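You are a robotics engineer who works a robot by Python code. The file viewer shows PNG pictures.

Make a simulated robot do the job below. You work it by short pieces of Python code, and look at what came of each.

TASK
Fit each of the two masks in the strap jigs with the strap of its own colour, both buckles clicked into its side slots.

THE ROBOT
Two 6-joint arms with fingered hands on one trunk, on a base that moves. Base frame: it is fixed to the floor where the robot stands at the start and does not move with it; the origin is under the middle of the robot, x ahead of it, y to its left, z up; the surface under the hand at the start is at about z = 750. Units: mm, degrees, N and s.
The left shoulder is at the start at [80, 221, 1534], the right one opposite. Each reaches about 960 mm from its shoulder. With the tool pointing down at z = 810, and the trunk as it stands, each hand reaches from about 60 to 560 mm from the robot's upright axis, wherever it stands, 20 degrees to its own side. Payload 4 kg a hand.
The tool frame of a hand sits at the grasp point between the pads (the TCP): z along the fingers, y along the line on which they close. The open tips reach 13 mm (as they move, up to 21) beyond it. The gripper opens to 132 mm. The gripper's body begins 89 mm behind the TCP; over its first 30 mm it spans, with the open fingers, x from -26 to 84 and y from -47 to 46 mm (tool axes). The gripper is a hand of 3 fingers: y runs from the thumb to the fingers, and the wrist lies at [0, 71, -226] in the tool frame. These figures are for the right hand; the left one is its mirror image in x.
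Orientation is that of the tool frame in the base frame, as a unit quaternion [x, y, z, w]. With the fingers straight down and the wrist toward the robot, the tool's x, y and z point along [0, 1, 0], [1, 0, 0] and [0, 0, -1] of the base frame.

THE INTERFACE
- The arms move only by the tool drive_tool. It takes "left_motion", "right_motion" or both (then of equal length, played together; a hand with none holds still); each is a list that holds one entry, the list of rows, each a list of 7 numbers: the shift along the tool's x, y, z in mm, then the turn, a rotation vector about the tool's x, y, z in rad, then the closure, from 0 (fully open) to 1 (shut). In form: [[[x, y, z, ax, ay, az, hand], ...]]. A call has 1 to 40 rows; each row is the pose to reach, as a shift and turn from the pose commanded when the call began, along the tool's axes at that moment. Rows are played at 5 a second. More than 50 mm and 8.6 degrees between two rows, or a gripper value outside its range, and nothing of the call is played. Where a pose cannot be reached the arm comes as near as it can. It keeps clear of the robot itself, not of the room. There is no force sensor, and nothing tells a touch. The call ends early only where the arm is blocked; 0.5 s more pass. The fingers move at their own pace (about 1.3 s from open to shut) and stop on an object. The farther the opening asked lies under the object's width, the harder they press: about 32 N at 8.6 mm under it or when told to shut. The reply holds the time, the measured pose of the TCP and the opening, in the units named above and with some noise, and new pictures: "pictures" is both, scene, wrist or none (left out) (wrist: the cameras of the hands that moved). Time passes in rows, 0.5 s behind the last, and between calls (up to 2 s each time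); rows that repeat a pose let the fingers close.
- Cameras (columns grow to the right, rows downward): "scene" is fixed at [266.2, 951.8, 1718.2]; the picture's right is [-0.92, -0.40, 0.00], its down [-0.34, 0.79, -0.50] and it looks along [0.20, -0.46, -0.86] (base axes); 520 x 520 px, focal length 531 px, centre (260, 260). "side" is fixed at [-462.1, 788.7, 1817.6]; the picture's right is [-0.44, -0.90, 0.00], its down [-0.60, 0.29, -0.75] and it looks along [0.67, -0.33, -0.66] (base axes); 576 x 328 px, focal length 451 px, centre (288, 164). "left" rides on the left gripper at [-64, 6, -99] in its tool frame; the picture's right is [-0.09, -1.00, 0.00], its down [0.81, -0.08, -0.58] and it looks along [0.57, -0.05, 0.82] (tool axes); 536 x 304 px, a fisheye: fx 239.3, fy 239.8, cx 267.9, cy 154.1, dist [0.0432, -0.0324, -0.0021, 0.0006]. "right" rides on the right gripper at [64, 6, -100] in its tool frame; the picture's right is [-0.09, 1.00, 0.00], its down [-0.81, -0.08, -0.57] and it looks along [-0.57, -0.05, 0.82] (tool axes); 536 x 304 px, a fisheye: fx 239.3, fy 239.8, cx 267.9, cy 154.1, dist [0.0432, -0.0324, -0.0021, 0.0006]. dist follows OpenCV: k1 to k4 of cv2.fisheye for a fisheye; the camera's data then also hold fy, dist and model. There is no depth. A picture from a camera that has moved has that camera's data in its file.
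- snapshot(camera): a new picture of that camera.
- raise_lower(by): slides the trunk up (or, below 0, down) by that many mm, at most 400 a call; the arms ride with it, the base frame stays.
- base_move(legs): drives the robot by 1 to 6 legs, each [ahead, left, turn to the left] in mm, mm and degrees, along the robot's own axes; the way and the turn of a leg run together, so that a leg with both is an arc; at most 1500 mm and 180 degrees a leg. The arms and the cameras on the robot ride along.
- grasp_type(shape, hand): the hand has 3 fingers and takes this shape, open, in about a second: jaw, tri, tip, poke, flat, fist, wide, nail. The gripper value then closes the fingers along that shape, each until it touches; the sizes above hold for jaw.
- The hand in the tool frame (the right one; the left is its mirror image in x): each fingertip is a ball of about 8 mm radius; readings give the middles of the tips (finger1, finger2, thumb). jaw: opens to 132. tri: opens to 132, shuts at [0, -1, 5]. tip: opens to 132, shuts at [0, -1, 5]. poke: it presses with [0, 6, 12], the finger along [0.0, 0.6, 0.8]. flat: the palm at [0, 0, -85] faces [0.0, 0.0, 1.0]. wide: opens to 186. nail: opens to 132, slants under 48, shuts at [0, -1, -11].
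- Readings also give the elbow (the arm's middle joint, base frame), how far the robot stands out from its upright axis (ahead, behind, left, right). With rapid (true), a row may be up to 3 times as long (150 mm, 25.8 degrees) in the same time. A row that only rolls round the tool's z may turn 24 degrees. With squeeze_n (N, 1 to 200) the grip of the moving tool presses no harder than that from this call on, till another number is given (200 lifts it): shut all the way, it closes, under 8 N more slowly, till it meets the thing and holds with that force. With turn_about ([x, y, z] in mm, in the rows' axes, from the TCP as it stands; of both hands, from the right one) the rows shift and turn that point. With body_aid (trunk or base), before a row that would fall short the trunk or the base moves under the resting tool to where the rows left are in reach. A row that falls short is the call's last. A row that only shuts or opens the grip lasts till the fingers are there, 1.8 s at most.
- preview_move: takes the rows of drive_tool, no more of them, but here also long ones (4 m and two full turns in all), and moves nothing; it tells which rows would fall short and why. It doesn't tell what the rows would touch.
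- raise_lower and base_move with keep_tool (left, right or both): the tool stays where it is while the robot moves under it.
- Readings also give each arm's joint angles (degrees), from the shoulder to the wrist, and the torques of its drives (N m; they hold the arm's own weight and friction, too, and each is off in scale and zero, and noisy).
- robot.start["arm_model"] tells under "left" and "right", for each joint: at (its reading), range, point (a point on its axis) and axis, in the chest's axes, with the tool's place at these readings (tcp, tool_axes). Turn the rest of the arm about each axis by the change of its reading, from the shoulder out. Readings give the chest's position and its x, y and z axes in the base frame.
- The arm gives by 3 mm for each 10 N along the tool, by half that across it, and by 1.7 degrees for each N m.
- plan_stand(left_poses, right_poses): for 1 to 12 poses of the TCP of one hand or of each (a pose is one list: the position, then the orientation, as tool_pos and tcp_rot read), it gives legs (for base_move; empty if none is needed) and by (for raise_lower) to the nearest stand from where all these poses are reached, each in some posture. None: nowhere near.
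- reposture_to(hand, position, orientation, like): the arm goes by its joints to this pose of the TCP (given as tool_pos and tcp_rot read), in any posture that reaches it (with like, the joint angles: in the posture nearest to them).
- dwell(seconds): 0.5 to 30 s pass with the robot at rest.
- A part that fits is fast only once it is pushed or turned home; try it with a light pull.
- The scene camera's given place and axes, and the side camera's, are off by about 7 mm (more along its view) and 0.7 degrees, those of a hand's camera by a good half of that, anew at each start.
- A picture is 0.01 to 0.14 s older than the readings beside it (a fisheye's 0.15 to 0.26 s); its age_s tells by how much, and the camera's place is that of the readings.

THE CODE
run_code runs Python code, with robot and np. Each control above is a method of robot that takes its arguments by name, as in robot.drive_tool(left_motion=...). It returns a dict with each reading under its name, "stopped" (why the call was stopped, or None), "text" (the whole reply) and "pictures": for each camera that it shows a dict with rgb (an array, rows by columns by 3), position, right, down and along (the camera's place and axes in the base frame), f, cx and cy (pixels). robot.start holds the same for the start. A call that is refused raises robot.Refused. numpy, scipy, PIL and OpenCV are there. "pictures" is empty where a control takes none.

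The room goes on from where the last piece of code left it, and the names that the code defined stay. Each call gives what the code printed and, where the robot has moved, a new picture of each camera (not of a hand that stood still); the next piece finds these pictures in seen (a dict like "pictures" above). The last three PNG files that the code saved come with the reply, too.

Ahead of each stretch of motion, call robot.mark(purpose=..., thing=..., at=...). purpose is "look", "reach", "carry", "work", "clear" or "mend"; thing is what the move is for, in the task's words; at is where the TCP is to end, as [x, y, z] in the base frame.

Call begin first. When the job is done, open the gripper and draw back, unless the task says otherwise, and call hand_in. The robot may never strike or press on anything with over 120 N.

Request:
begin()

```text
The code runs in /workdir/runs/start0.
time_s: 0.0
left_tool_pos: [728.9, 222.3, 1003.4]
left_tcp_rot: [0.685, 0.686, 0.175, 0.174]
left_finger_gap: 131.9
left_shape: jaw
left_fingertips: [[-12.4, 74.4, 4.8], [12.0, 74.2, 5.2], [0.0, -74.9, 4.2]]
left_joint angles: [0.0, 36.7, 0.0, 56.6, 0.0, -104.5, 0.0]
left_joint torques: [-0.43, 22.53, 2.01, 7.83, 0.05, -0.06, 0.04]
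left_elbow: [332.9, 221.0, 1256.2]
right_tool_pos: [563.8, 93.5, 991.7]
right_tcp_rot: [0.707, 0.707, -0.001, 0.0]
right_finger_gap: 132.0
right_shape: jaw
right_fingertips: [[11.5, 74.1, 4.8], [-11.8, 74.6, 5.1], [0.2, -74.7, 4.3]]
right_joint angles: [-29.8, 47.3, 0.0, 34.1, 20.7, -115.8, 33.0]
right_joint torques: [-0.82, 23.01, 1.32, 6.7, 0.1, -0.43, -0.07]
right_elbow: [343.1, -71.8, 1305.5]
trunk travel left (down, up): [-787.0, 53.0]
robot x, y, heading: [1.1, 4.2, -0.1]
stands out: [807.0, 290.0, 294.0, 317.0]
chest position: [5.1, 0.3, 1533.8]
chest axes: [[1.0, 0.0, -0.0036], [0.0, 1.0, -0.0009], [0.0036, 0.0009, 1.0]]
at 0 s; pictures: scene, right, left, side
```

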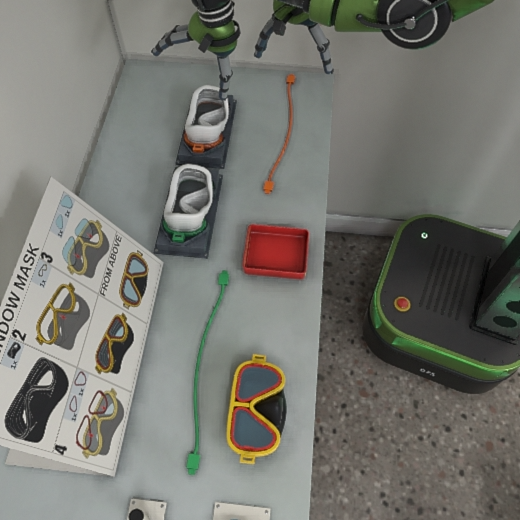

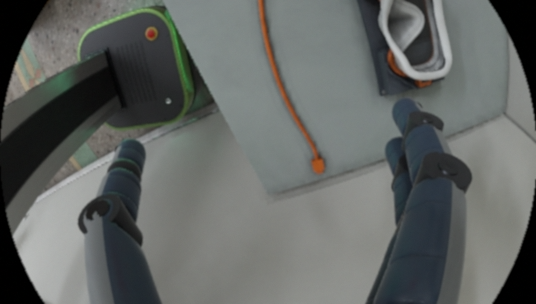

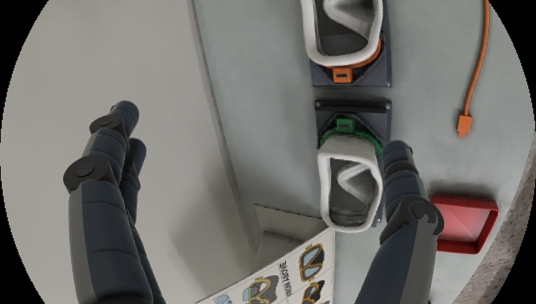

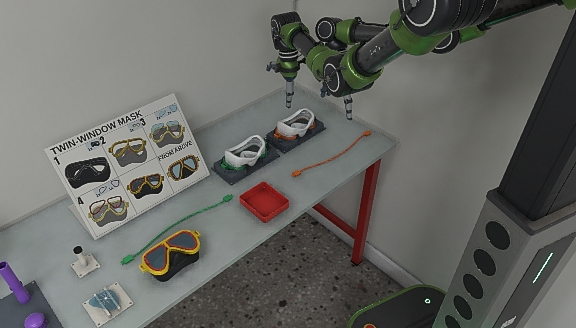

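```python
from PIL import Image
import cv2, json
print(robot.start.keys())
P=robot.start['pictures']
for k,v in P.items():
    print(k,{a:b for a,b in v.items() if a!='rgb'}, v['rgb'].shape)
print(robot.start['arm_model'])
def crop(img,box,s,name):
    im=Image.fromarray(np.asarray(img).astype(np.uint8)).crop(box)
    im=im.resize((int(im.width*s),int(im.height*s)),Image.BICUBIC)
    im.save(name)
crop(P['scene']['rgb'],(130,60,330,300),5,'a.png')
crop(P['left']['rgb'],(280,0,520,250),4,'b.png')
crop(P['right']['rgb'],(240,0,480,200),4,'c.png')
```

```text
dict_keys(['stopped', 'text', 'time_s', 'left_tool_pos', 'left_tcp_rot', 'left_finger_gap', 'left_shape', 'left_fingertips', 'left_joint angles', 'left_joint torques', 'left_elbow', 'right_tool_pos', 'right_tcp_rot', 'right_finger_gap', 'right_shape', 'right_fingertips', 'right_joint angles', 'right_joint torques', 'right_elbow', 'trunk travel left (down, up)', 'robot x, y, heading', 'stands out', 'chest position', 'chest axes', 'pictures', 'arm_model'])
scene {'position': array([ 266.2,  951.8, 1718.2]), 'right': array([-0.9181, -0.3964,  0.    ]), 'down': array([-0.3428,  0.7938, -0.5024]), 'along': array([ 0.1992, -0.4612, -0.8646]), 'f': 530.7, 'cx': 260.0, 'cy': 260.0, 'age_s': 0.025} (520, 520, 3)
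right {'position': array([ 569. ,  159. , 1091.7]), 'right': array([ 0.9957, -0.0924, -0.0017]), 'down': array([-0.0745, -0.8139,  0.5762]), 'along': array([-0.0546, -0.5735, -0.8173]), 'f': 239.3, 'cx': 267.9, 'cy': 154.1, 'fy': 239.8, 'dist': array([ 0.0432, -0.0324, -0.0021,  0.0006]), 'model': 'fisheye', 'age_s': 0.196} (304, 536, 3)
left {'position': array([ 686.8,  158.3, 1093.8]), 'right': array([-0.8749, -0.0912, -0.4756]), 'down': array([-0.3403,  0.8145,  0.47  ]), 'along': array([ 0.3445,  0.573 , -0.7436]), 'f': 239.3, 'cx': 267.9, 'cy': 154.1, 'fy': 239.8, 'dist': array([ 0.0432, -0.0324, -0.0021,  0.0006]), 'model': 'fisheye', 'age_s': 0.249} (304, 536, 3)
side {'position': array([-462.1,  788.7, 1817.6]), 'right': array([-0.4421, -0.897 ,  0.    ]), 'down': array([-0.5959,  0.2937, -0.7474]), 'along': array([ 0.6704, -0.3304, -0.6643]), 'f': 450.6, 'cx': 288.0, 'cy': 164.0, 'age_s': 0.046} (328, 576, 3)
{'left': {'at': [0.01, 36.68, 0.0, 56.62, 0.01, -104.51, 0.05], 'range': [[-107.0, 107.0], [-66.0, 124.0], [0.0, 0.0], [2.0, 147.0], [-164.0, 164.0], [-115.0, 115.0], [-172.0, 172.0]], 'point': [[74.2, 219.3, 104.2], [74.5, 219.4, 0.6], [142.1, 219.5, -89.4], [330.0, 219.7, -276.5], [441.5, 219.7, -307.7], [673.7, 219.8, -293.5], [660.3, 219.8, -362.2]], 'axis': [[-0.0036, -0.0009, 1.0], [0.0001, -1.0, -0.0009], [0.0, 0.0, 0.0], [0.0001, -1.0, -0.0009], [-0.9981, 0.0, -0.0612], [0.0001, -1.0, -0.0008], [0.1909, -0.0008, 0.9816]], 'slides': [False, False, False, False, False, False, False], 'tcp': [721.2, 220.0, -525.1], 'tool_axes': [[-0.0009, 1.0, 0.0009], [0.8746, 0.0003, 0.4848], [0.4848, 0.0012, -0.8746]]}, 'right': {'at': [-29.76, 47.3, 0.0, 34.11, 20.7, -115.83, 33.04], 'range': [[-107.0, 107.0], [-66.0, 124.0], [0.0, 0.0], [2.0, 147.0], [-164.0, 164.0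], [-115.0, 115.0], [-172.0, 172.0]], 'point': [[74.2, -222.3, 103.8], [74.5, -222.2, 0.2], [146.6, -181.1, -75.8], [336.9, -72.4, -225.1], [426.1, -21.5, -278.6], [625.9, 92.7, -312.6], [581.2, 92.7, -366.5]], 'axis': [[0.0036, 0.0009, -1.0], [0.4964, -0.8681, 0.001], [0.0, 0.0, 0.0], [0.4964, -0.8681, 0.001], [0.8589, 0.491, -0.1459], [0.4198, -0.8379, -0.3487], [-0.6383, 0.0005, -0.7698]], 'slides': [False, False, False, False, False, False, False], 'tcp': [556.5, 92.9, -538.6], 'tool_axes': [[-0.0001, 1.0, 0.0008], [1.0, 0.0001, 0.0058], [0.0058, 0.0008, -1.0]]}}
at 0 s; pictures: a.png, b.png, c.png
```

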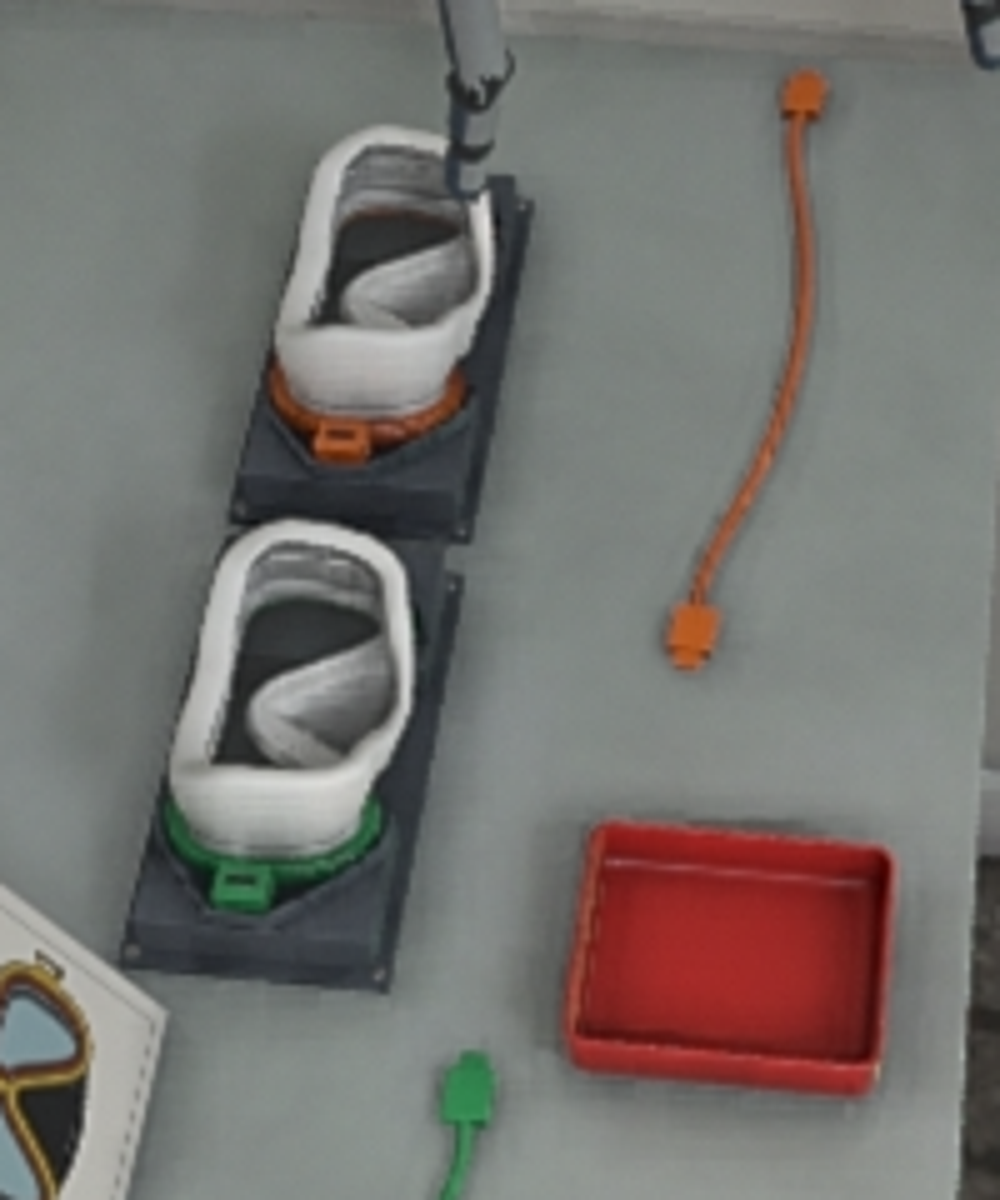

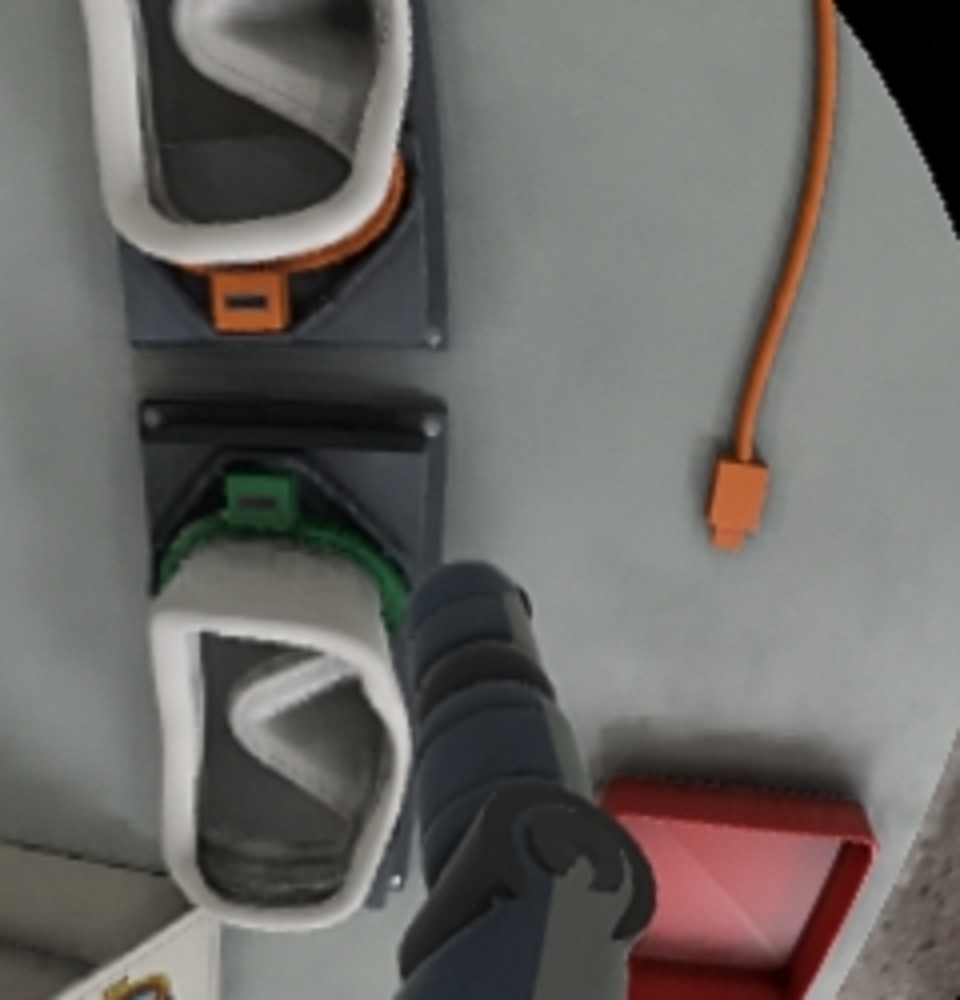

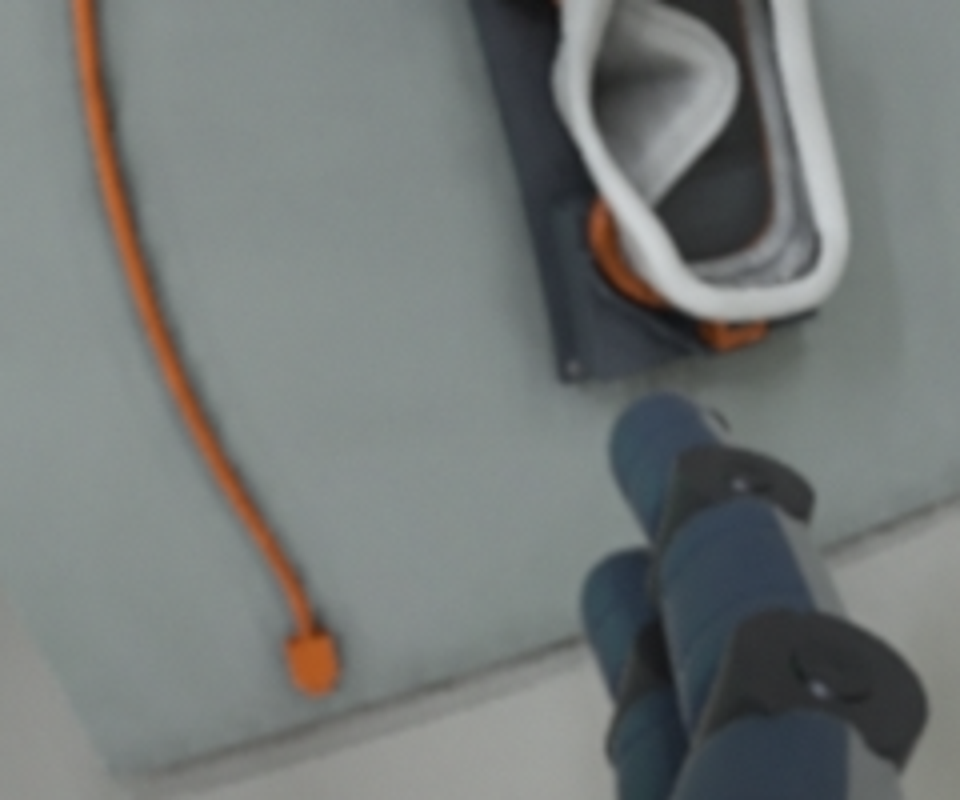

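```python
def snap(cam,n=8):
    ims=[];meta=[]
    for i in range(n):
        r=robot.snapshot(camera=cam)
        p=r['pictures'][cam]
        ims.append(p['rgb'].astype(float)); meta.append(p)
    q=dict(meta[-1]); q['rgb']=np.mean(ims,0)
    for k in ['position','right','down','along']:
        q[k]=np.mean([m[k] for m in meta],0)
    return q
r=robot.snapshot(camera='scene'); print(r.keys(), r.get('text'))
S0={c:snap(c,8) for c in ['scene','side','left','right']}
crop(S0['scene']['rgb'],(0,170,300,500),3.5,'a.png')
crop(S0['side']['rgb'],(30,80,400,300),3.5,'b.png')
crop(S0['scene']['rgb'],(150,250,310,490),5,'c.png')
```

```text
dict_keys(['stopped', 'text', 'taken', 'pictures']) taken
at 0 s; pictures: a.png, b.png, c.png
```

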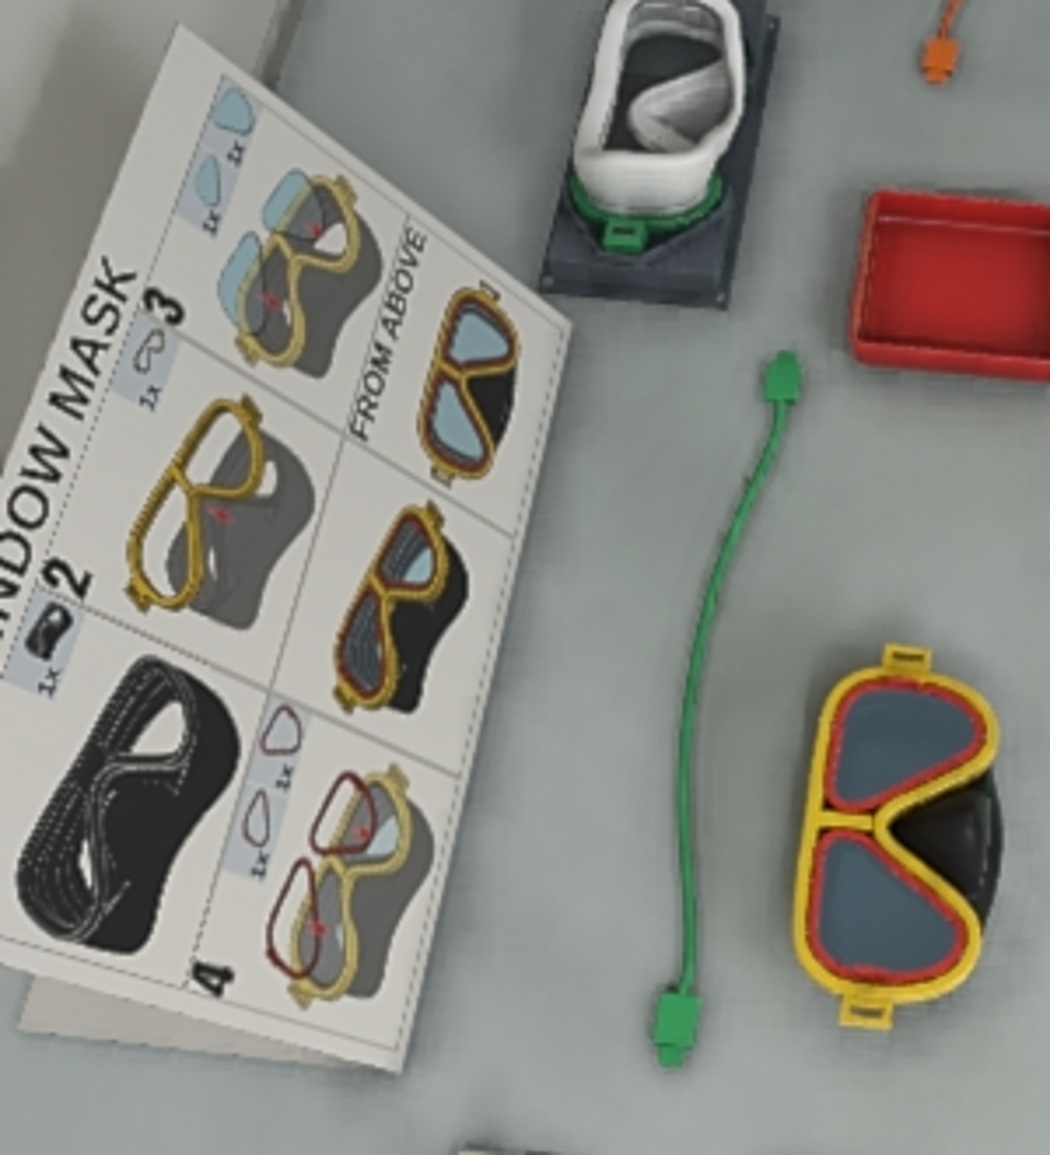

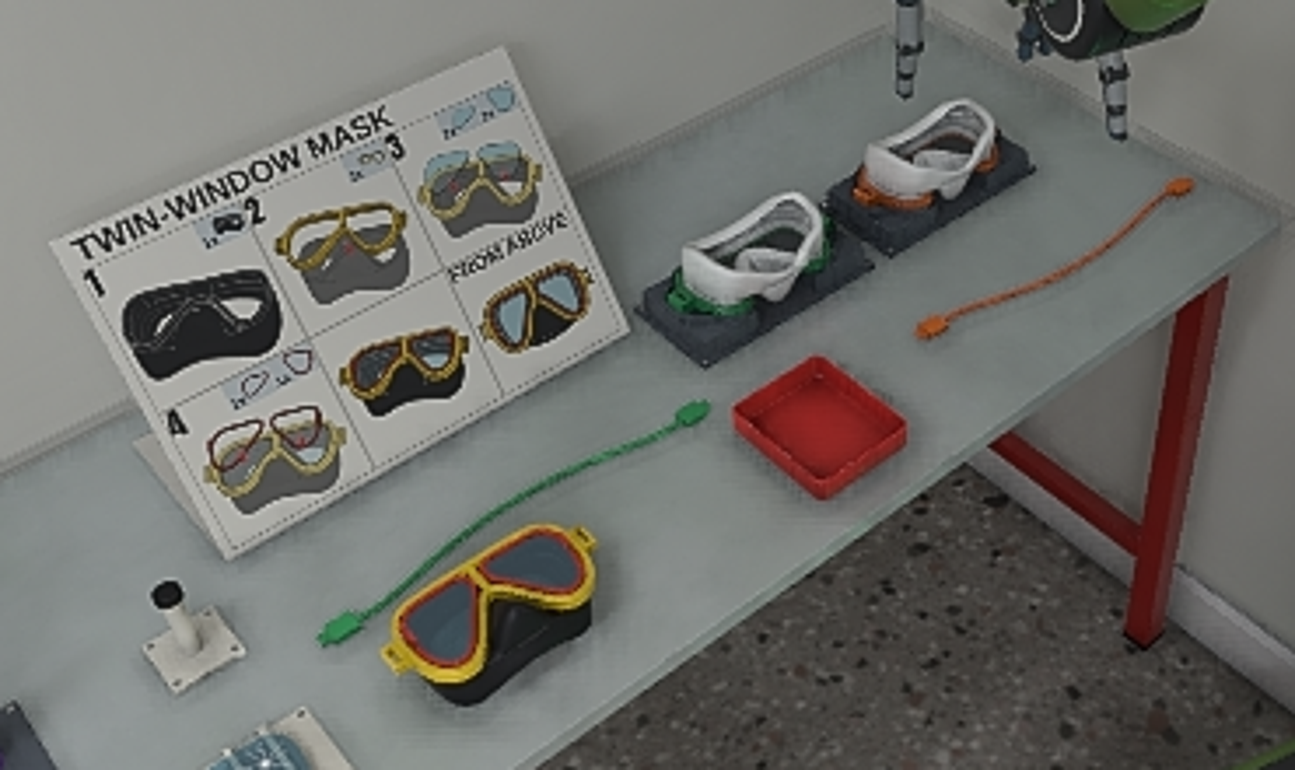

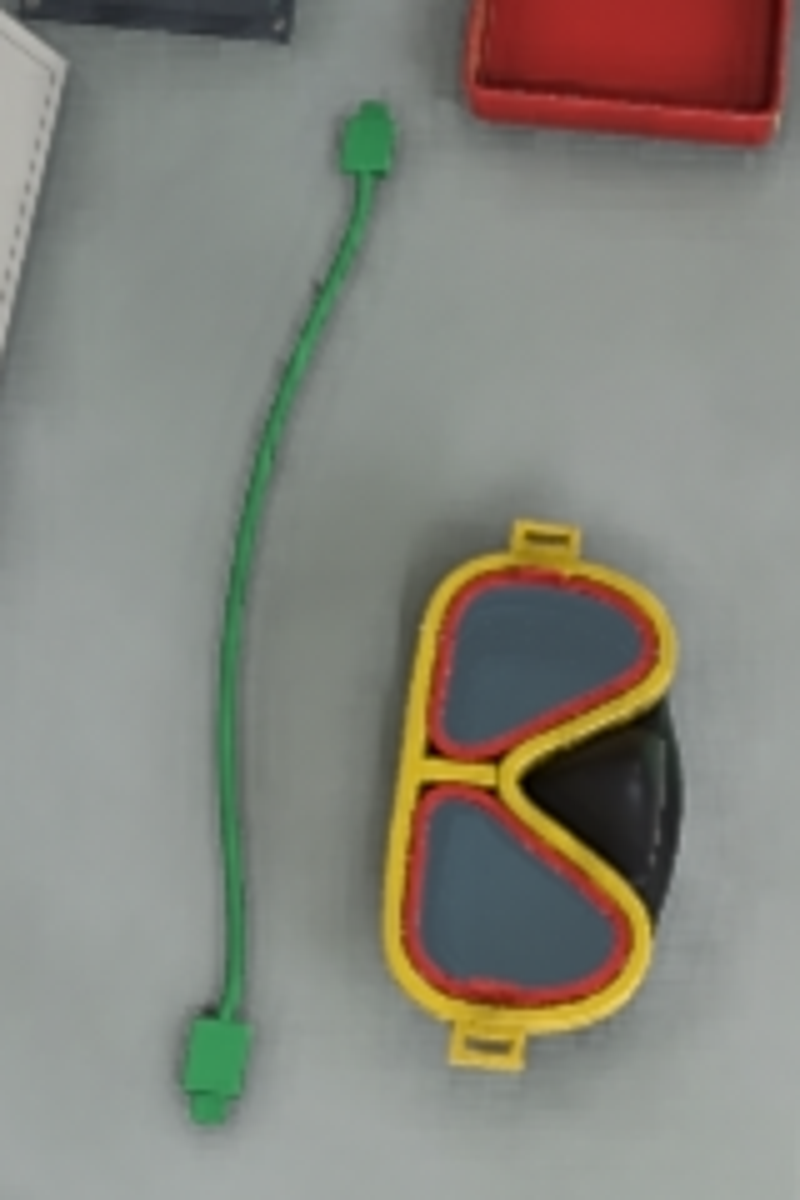

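```python
from scipy.spatial.transform import Rotation as Rot
from scipy.optimize import least_squares
from PIL import ImageDraw
np.set_printoptions(precision=2,suppress=True,linewidth=150)
def camR(p):
    M=np.array([p['right'],p['down'],p['along']],float).T
    U,_,Vt=np.linalg.svd(M); return U@Vt
def proj(p,X):
    X=np.atleast_2d(np.array(X,float)); c=(X-np.array(p['position']))@camR(p)
    if p.get('model')=='fisheye':
        r=np.hypot(c[:,0],c[:,1])+1e-12; th=np.arctan2(r,c[:,2]); k=p['dist']
        td=th*(1+k[0]*th**2+k[1]*th**4+k[2]*th**6+k[3]*th**8)
        return np.c_[p['cx']+p['f']*td*c[:,0]/r,p['cy']+p['fy']*td*c[:,1]/r]
    return np.c_[p['cx']+p['f']*c[:,0]/c[:,2],p['cy']+p['f']*c[:,1]/c[:,2]]
def ray(p,u,v):
    if p.get('model')=='fisheye':
        x=(u-p['cx'])/p['f'];y=(v-p['cy'])/p['fy'];td=np.hypot(x,y)+1e-12;k=p['dist'];th=td
        for i in range(30):
            th=td/(1+k[0]*th**2+k[1]*th**4+k[2]*th**6+k[3]*th**8)
        d=np.array([np.sin(th)*x/td,np.sin(th)*y/td,np.cos(th)])
    else:
        d=np.array([(u-p['cx'])/p['f'],(v-p['cy'])/p['f'],1.]);d/=np.linalg.norm(d)
    return np.array(p['position'],float),camR(p)@d
def onz(p,u,v,z):
    o,d=ray(p,u,v); return o+d*(z-o[2])/d[2]
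def tri(obs):
    A=np.zeros((3,3));b=np.zeros(3)
    for p,u,v in obs:
        o,d=ray(p,u,v);M=np.eye(3)-np.outer(d,d);A+=M;b+=M@o
    X=np.linalg.solve(A,b)
    return X,[ (proj(p,X)[0]-[u,v]).round(1).tolist() for p,u,v in obs]
def zoom(p,c,half,s,grid=5,pts=None,gain=1.0):
    # pixel-centre convention: pixel i spans i..i+1
    img=np.clip(np.asarray(p['rgb'],float)*gain,0,255).astype(np.uint8)
    hx,hy=(half,half) if np.isscalar(half) else half
    x0=int(c[0]-hx);y0=int(c[1]-hy)
    im=Image.fromarray(img).crop((x0,y0,x0+2*hx,y0+2*hy)).resize((2*hx*s,2*hy*s),Image.BICUBIC)
    d=ImageDraw.Draw(im)
    for x in range(x0,x0+2*hx+1):
        if x%grid==0:
            d.line([((x-x0)*s,0),((x-x0)*s,6)],fill=(255,255,0))
            if x%(2*grid)==0:d.text(((x-x0)*s+1,7),str(x),fill=(255,255,0))
    for y in range(y0,y0+2*hy+1):
        if y%grid==0:
            d.line([(0,(y-y0)*s),(6,(y-y0)*s)],fill=(255,255,0))
            if y%(2*grid)==0:d.text((7,(y-y0)*s-5),str(y),fill=(255,255,0))
    if pts is not None:
        for q in pts:
            x=(q[0]-x0)*s;y=(q[1]-y0)*s
            d.ellipse([x-2,y-2,x+2,y+2],fill=(255,0,255))
    return im
def tile(ims,name,cols=None):
    cols=cols or len(ims); w=max(i.width for i in ims);h=max(i.height for i in ims)
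    rows=(len(ims)+cols-1)//cols
    T=Image.new('RGB',(w*cols,h*rows))
    for k,i in enumerate(ims):T.paste(i,((k%cols)*w,(k//cols)*h))
    T.save(name)
tile([zoom(S0['scene'],c,20,10) for c in [(291,79),(268,187),(224,278),(193,462),(198,148),(178,237)]],'a.png',3)
tile([zoom(S0['side'],c,20,10) for c in [(367,133),(296,174),(228,198),(127,260),(277,136),(225,166)]],'b.png',3)
tile([zoom(S0['left'],c,20,10) for c in [(342,75),(345,125),(464,126)]]+[zoom(S0['right'],c,20,10) for c in [(318,166),(423,83),(383,92)]],'c.png',3)
```

```text
at 0 s; pictures: a.png, b.png, c.png
```

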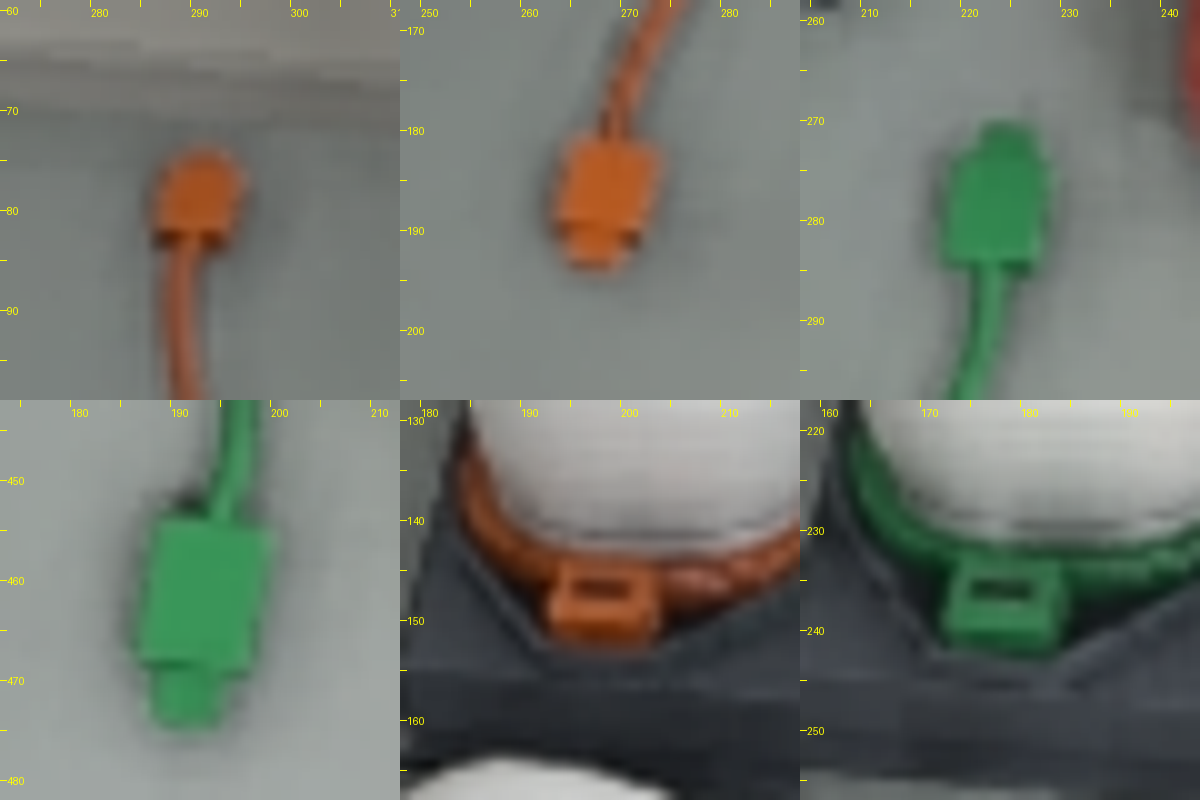

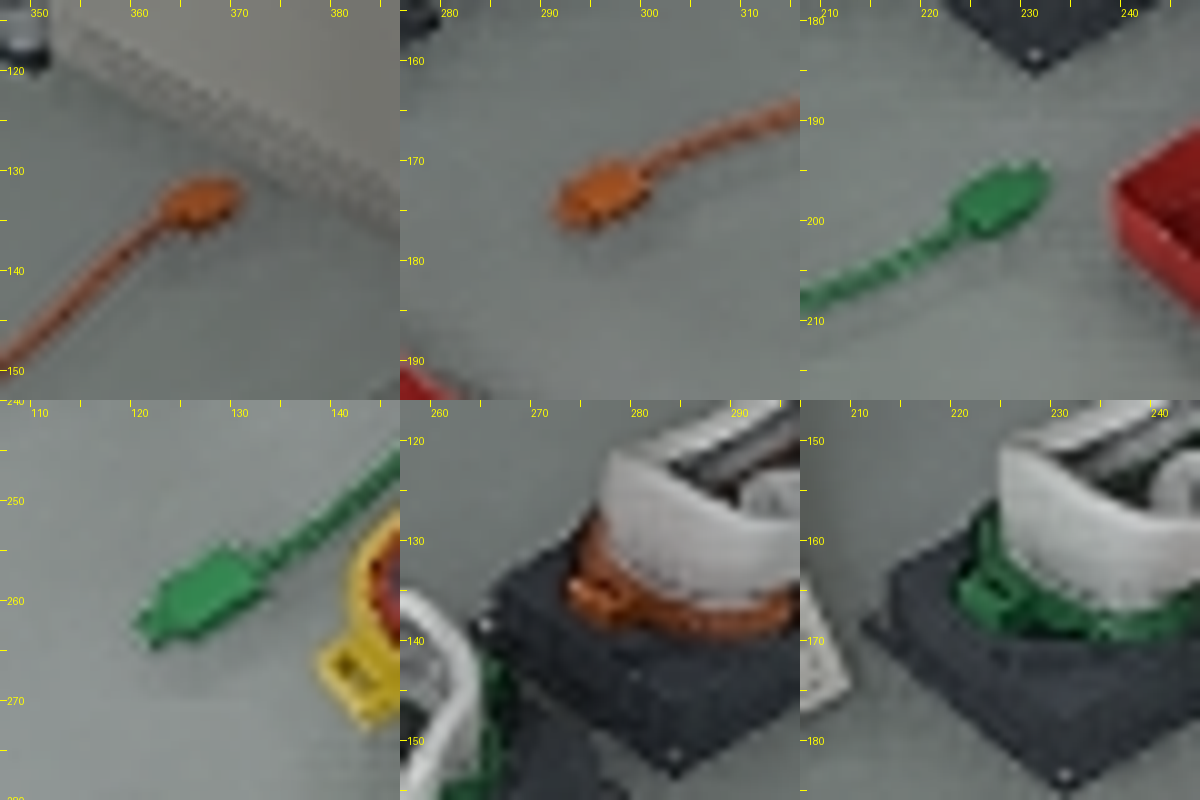

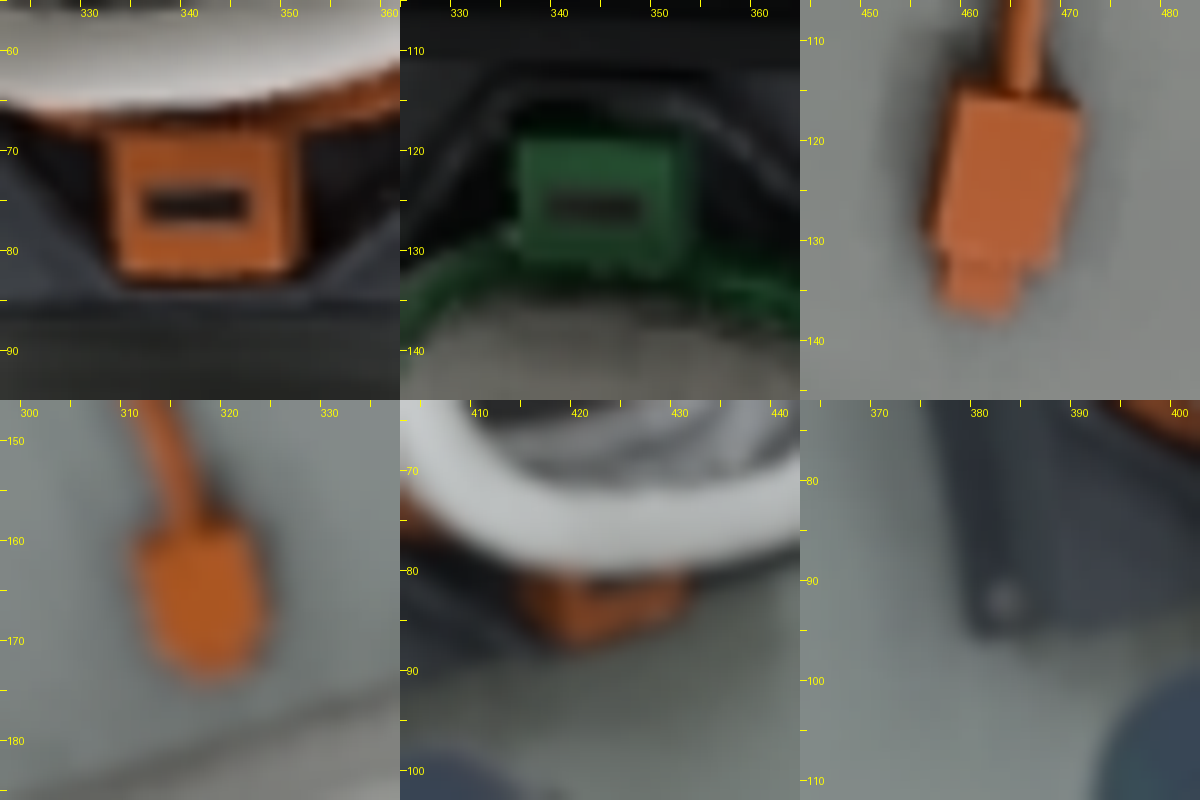

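```python
sc,sd,L,Rr=S0['scene'],S0['side'],S0['left'],S0['right']
pts={
'oR buckle':[(sc,290.7,78.8),(sd,366.8,133.2),(Rr,318.3,165.5)],
'oL buckle':[(sc,268.3,185.2),(sd,296.3,173.0),(L,464.5,123.8)],
'gR buckle':[(sc,223.0,279.0),(sd,227.4,198.0)],
'gL buckle':[(sc,193.2,461.3),(sd,127.8,258.8)],
'oL slot':[(sc,198.3,146.8),(sd,276.7,135.2),(L,341.5,75.5)],
'gL slot':[(sc,178.2,235.8),(sd,224,164.8)],
'screw o front L':[(sd,284.5,151.4),(L,388.3,84.5),(sc,222.5,166.6)],
'screw g front L':[(sd,231.6,183.4),(sc,206,255)],
}
for k,o in pts.items():
    X,e=tri(o);print(k,X,e,[onz(p,u,v,757 if 'buckle' in k else 780)[:2] for p,u,v in o])
for z in (770,780,790):
    print(z,'gR slot',onz(L,344.3,125.7,z),'oL slot',onz(L,341.5,75.5,z),'oR lug',onz(Rr,424.5,81,z))
    print('slot size',np.linalg.norm(onz(L,336.2,75.5,z)-onz(L,346.8,75.5,z)),np.linalg.norm(onz(L,341.5,73.6,z)-onz(L,341.5,77.4,z)),'lug',np.linalg.norm(onz(L,333.3,75.5,z)-onz(L,350.3,75.5,z)),np.linalg.norm(onz(L,341.5,68,z)-onz(L,341.5,82.5,z)))
for nm,c in {'gL':[(187.7,453.6),(199.8,454.6),(197.8,469.2),(186.3,468.2),(188,474.3),(194.7,474.7)]}.items():
    Q=np.array([onz(sc,u,v,758) for u,v in c]);print(Q,[np.linalg.norm(Q[i]-Q[i+1]) for i in range(5)])
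Q=np.array([onz(L,u,v,758) for u,v in [(460,115.2),(472,116.8),(469,133),(457.3,131),(457.8,136.3),(464.8,137.7)]]);print(Q,[np.linalg.norm(Q[i]-Q[i+1]) for i in range(5)])
print('table corners',onz(sc,126,57,750),onz(sc,336,70,750),onz(sc,310,519,750))
print('poster',onz(sc,163,262,750),onz(sc,115,476,750),tri([(sc,52,177),(sd,173.5,93)]))
print('tray',[onz(sc,u,v,775) for u,v in [(249,224),(309,229),(306,273),(243,268)]])
```

```text
oR buckle [631.56 -93.24 762.23] [[-0.4, -1.1], [1.5, -1.0], [-0.8, -5.2]] [array([631.07, -95.5 ]), array([634.1 , -88.75]), array([ 634.42, -109.01])]
oL buckle [551.95 250.19 754.59] [[-1.4, 0.1], [1.7, 0.2], [-1.1, 2.3]] [array([548.48, 250.35]), array([553.38, 256.16]), array([552.83, 245.78])]
gR buckle [536.69 515.04 766.6 ] [[-0.0, 0.0], [0.0, -0.0]] [array([539.45, 510.56]), array([545.78, 512.6 ])]
gL buckle [431.95 852.8  771.53] [[0.0, -0.1], [-0.0, 0.0]] [array([434.46, 851.39]), array([444.41, 853.59])]
oL slot [736.67 236.51 787.06] [[-2.4, 0.4], [2.0, 0.1], [0.3, 2.8]] [array([735.66, 227.9 ]), array([748.87, 238.92]), array([738.98, 234.75])]
gL slot [652.11 479.76 805.36] [[-0.0, 0.5], [0.2, -0.2]] [array([663.35, 465.47]), array([679.13, 473.06])]
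screw o front L [675.35 237.4  751.75] [[1.2, 0.9], [-0.1, 2.2], [-1.8, -1.0]] [array([651.41, 253.87]), array([677.03, 228.03]), array([658.26, 259.33])]
screw g front L [592.91 478.82 768.17] [[0.1, -0.1], [-0.0, 0.1]] [array([580.83, 482.57]), array([588.96, 484.43])]
770 gR slot [719.57 307.96 770.  ] oL slot [740.65 237.19 770.  ] oR lug [804.2   49.86 770.  ]
slot size 14.862077009304985 5.297924567100499 lug 23.827709828898627 20.212585145182977
780 gR slot [718.56 303.34 780.  ] oL slot [738.98 234.75 780.  ] oR lug [796.89  53.25 780.  ]
slot size 14.403087601976305 5.1343073784933235 lug 23.091832440730006 19.588354597153902
790 gR slot [717.55 298.72 790.  ] oL slot [737.32 232.32 790.  ] oR lug [789.58  56.64 790.  ]
slot size 13.944098194647399 4.970690189886123 lug 22.35595505256148 18.96412404912475
[[448.73 844.   758.  ]
 [428.82 837.2  758.  ]
 [421.31 859.77 758.  ]
 [440.02 866.1  758.  ]
 [432.89 873.63 758.  ]
 [422.18 869.7  758.  ]] [np.float64(21.050009807993977), np.float64(23.788772454229402), np.float64(19.75691201713529), np.float64(10.368296928017468), np.float64(11.412711317598687)]
[[565.01 236.88 758.  ]
 [546.63 231.76 758.  ]
 [540.44 255.05 758.  ]
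 [559.04 259.49 758.  ]
 [554.76 266.41 758.  ]
 [543.43 264.04 758.  ]] [np.float64(19.082923791041857), np.float64(24.087675833929026), np.float64(19.12430680199227), np.float64(8.141807920976836), np.float64(11.575718325517071)]
table corners [1075.5    -5.32  750.  ] [ 535.43 -182.42  750.  ] [218.57 854.81 750.  ]
poster [674.79 520.76 750.  ] [547.4  924.79 750.  ] (array([ 804.39,  573.92, 1027.81]), [[0.0, -0.1], [-0.0, 0.1]])
tray [array([540.4, 376.2, 775. ]), array([418. , 337.3, 775. ]), array([385.81, 439.68, 775.  ]), array([507.8 , 479.71, 775.  ])]
at 0 s; pictures: none, as the robot has not moved
```

```python
tile([zoom(sc,(330,150),(110,150),4,grid=10),zoom(sd,(370,200),(110,120),4,grid=10)],'a.png')
tile([zoom(sc,(290,50),(150,50),4,grid=10),zoom(sd,(360,65),(120,65),5,grid=10)],'b.png',1)
tile([zoom(sc,(198,170),(50,90),6,grid=5),zoom(sd,(268,146),(62,45),6,grid=5)],'c.png')
```

```text
at 0 s; pictures: a.png, b.png, c.png
```

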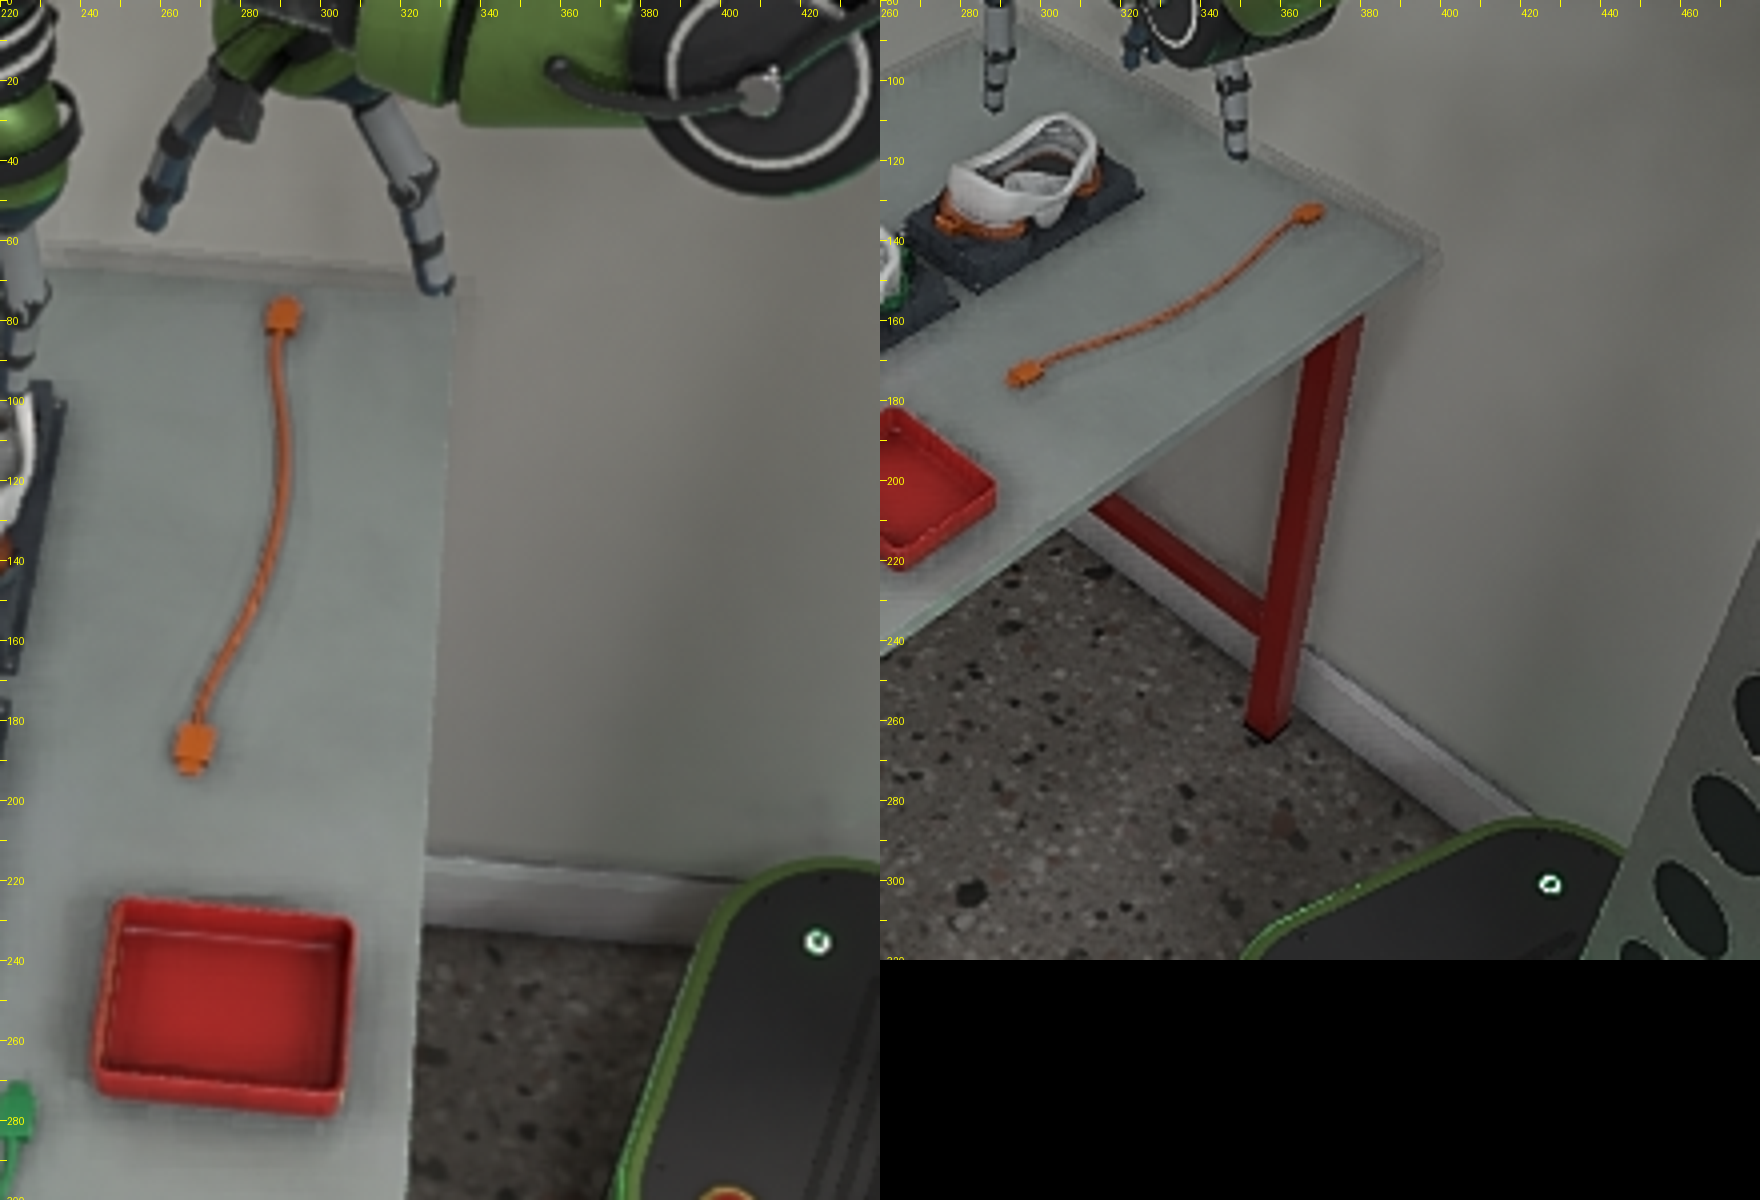

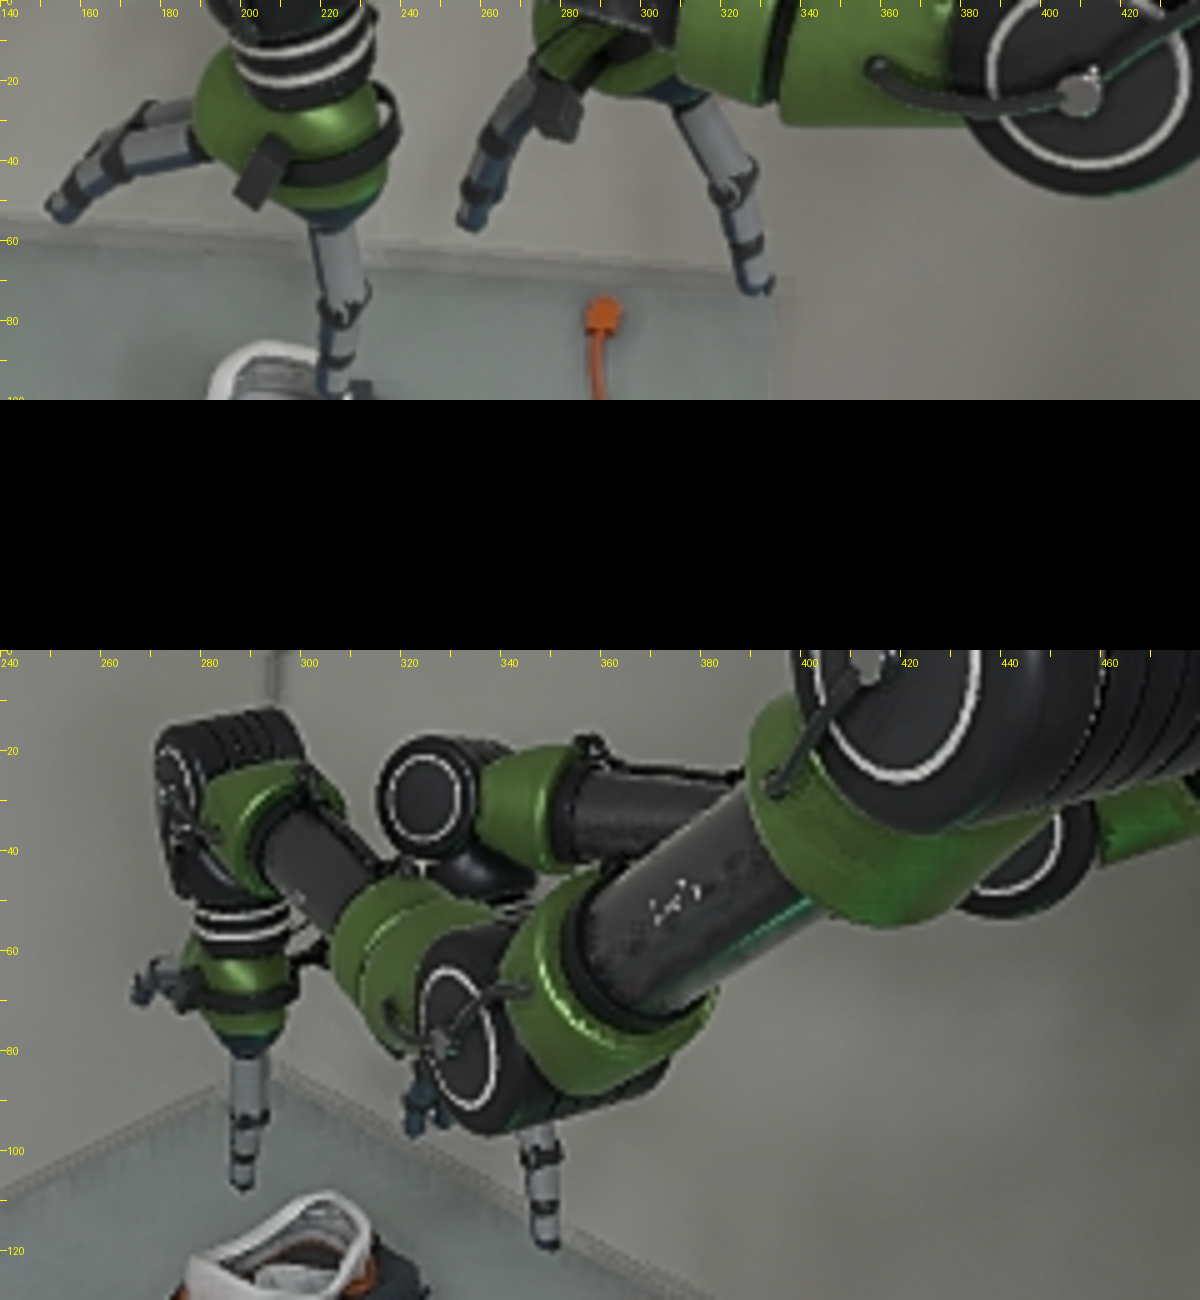

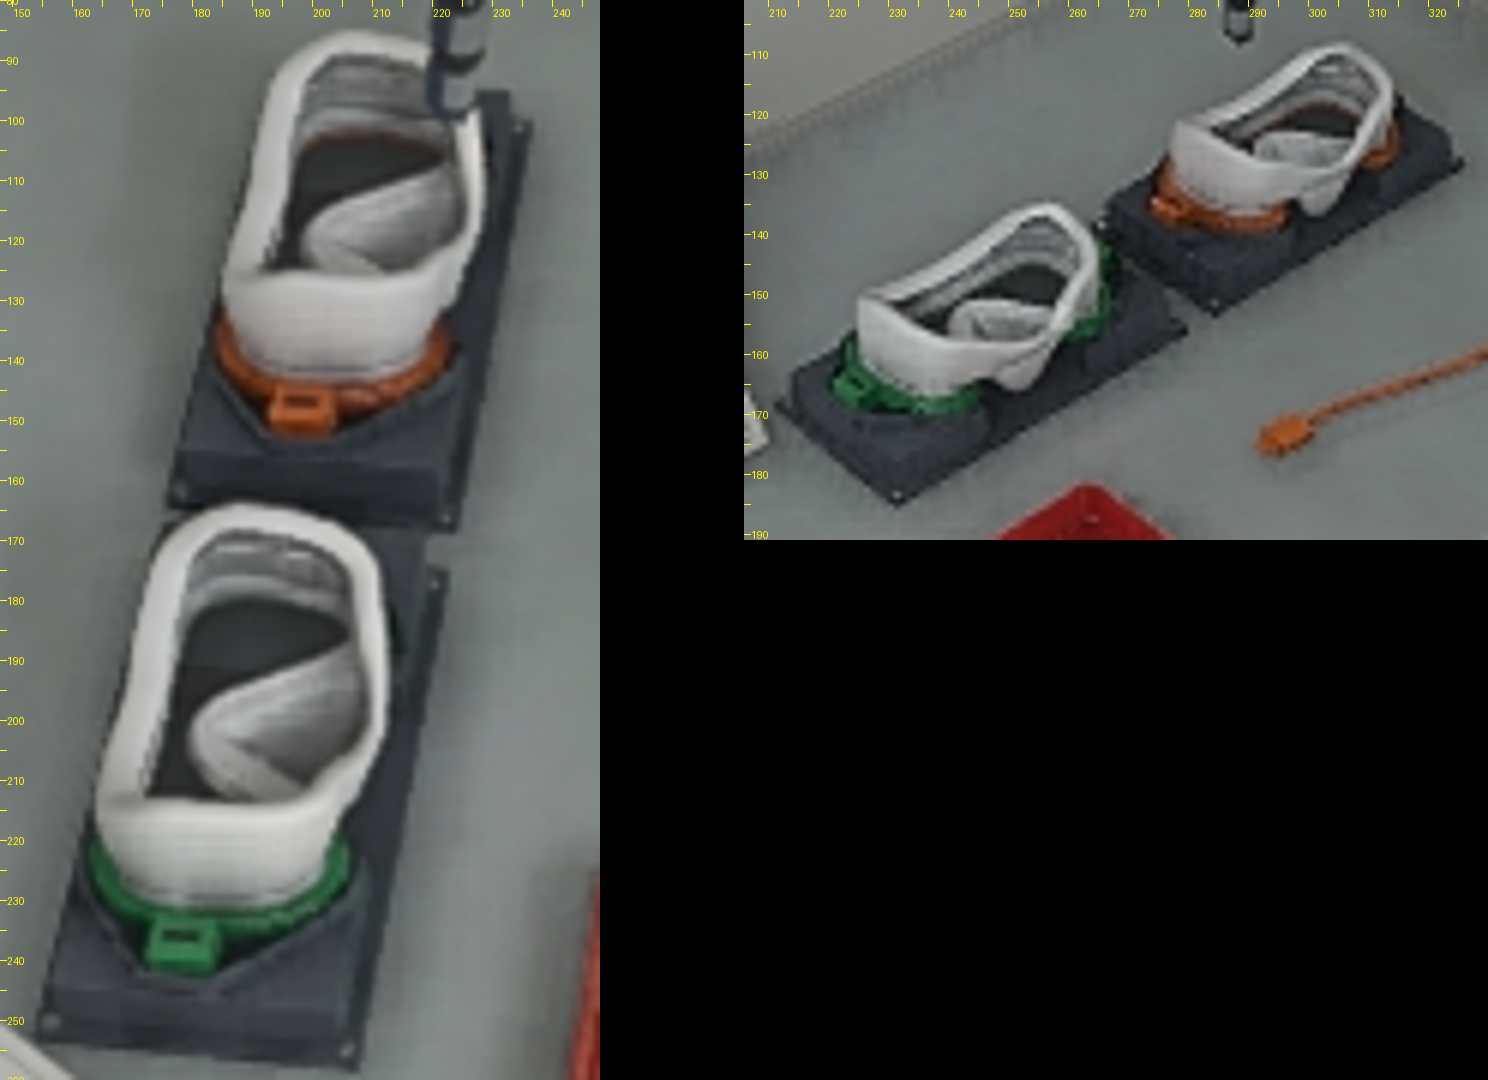

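```python
st=robot.start
def Tof(r,h):
    T=np.eye(4);T[:3,:3]=Rot.from_quat(r[h+'_tcp_rot']).as_matrix();T[:3,3]=r[h+'_tool_pos'];return T
def tips(r,h):
    T=Tof(r,h);return np.array(r[h+'_fingertips'])@T[:3,:3].T+T[:3,3]
tl,tr=tips(st,'left'),tips(st,'right')
for nm,c in S0.items():
    print(nm,proj(c,tl).round(1).tolist(),proj(c,tr).round(1).tolist())
tile([zoom(sc,(155,50),20,8,pts=proj(sc,tl)),zoom(sc,(224,92),20,8,pts=proj(sc,tl)),zoom(sc,(258,52),20,8,pts=proj(sc,tr)),zoom(sc,(328,66),20,8,pts=proj(sc,tr)),
      zoom(sd,(270,66),20,8,pts=proj(sd,tl)),zoom(sd,(289,102),20,8,pts=proj(sd,tl)),zoom(sd,(325,92),20,8,pts=proj(sd,tr)),zoom(sd,(349,114),20,8,pts=proj(sd,tr))],'a.png',4)
zoom(L,(268,152),(268,152),3,grid=10,pts=proj(L,tl),gain=1.3).save('b.png')
zoom(Rr,(268,152),(268,152),3,grid=10,pts=proj(Rr,tr),gain=1.3).save('c.png')
```

```text
scene [[161.5, 41.7], [155.5, 49.5], [221.7, 92.6]] [[257.3, 50.9], [261.6, 44.2], [327.1, 66.7]]
side [[277.2, 67.0], [270.8, 68.7], [290.9, 104.3]] [[325.8, 94.0], [331.7, 92.4], [352.4, 116.2]]
left [[129.4, 110.2], [138.4, 148.3], [397.7, 151.3]] [[509.5, -35.2], [501.6, -70.7], [607.6, 101.7]]
right [[579.3, 25.8], [571.8, -0.3], [427.7, -81.0]] [[406.6, 113.3], [399.2, 149.2], [141.4, 152.5]]
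at 0 s; pictures: a.png, b.png, c.png
```

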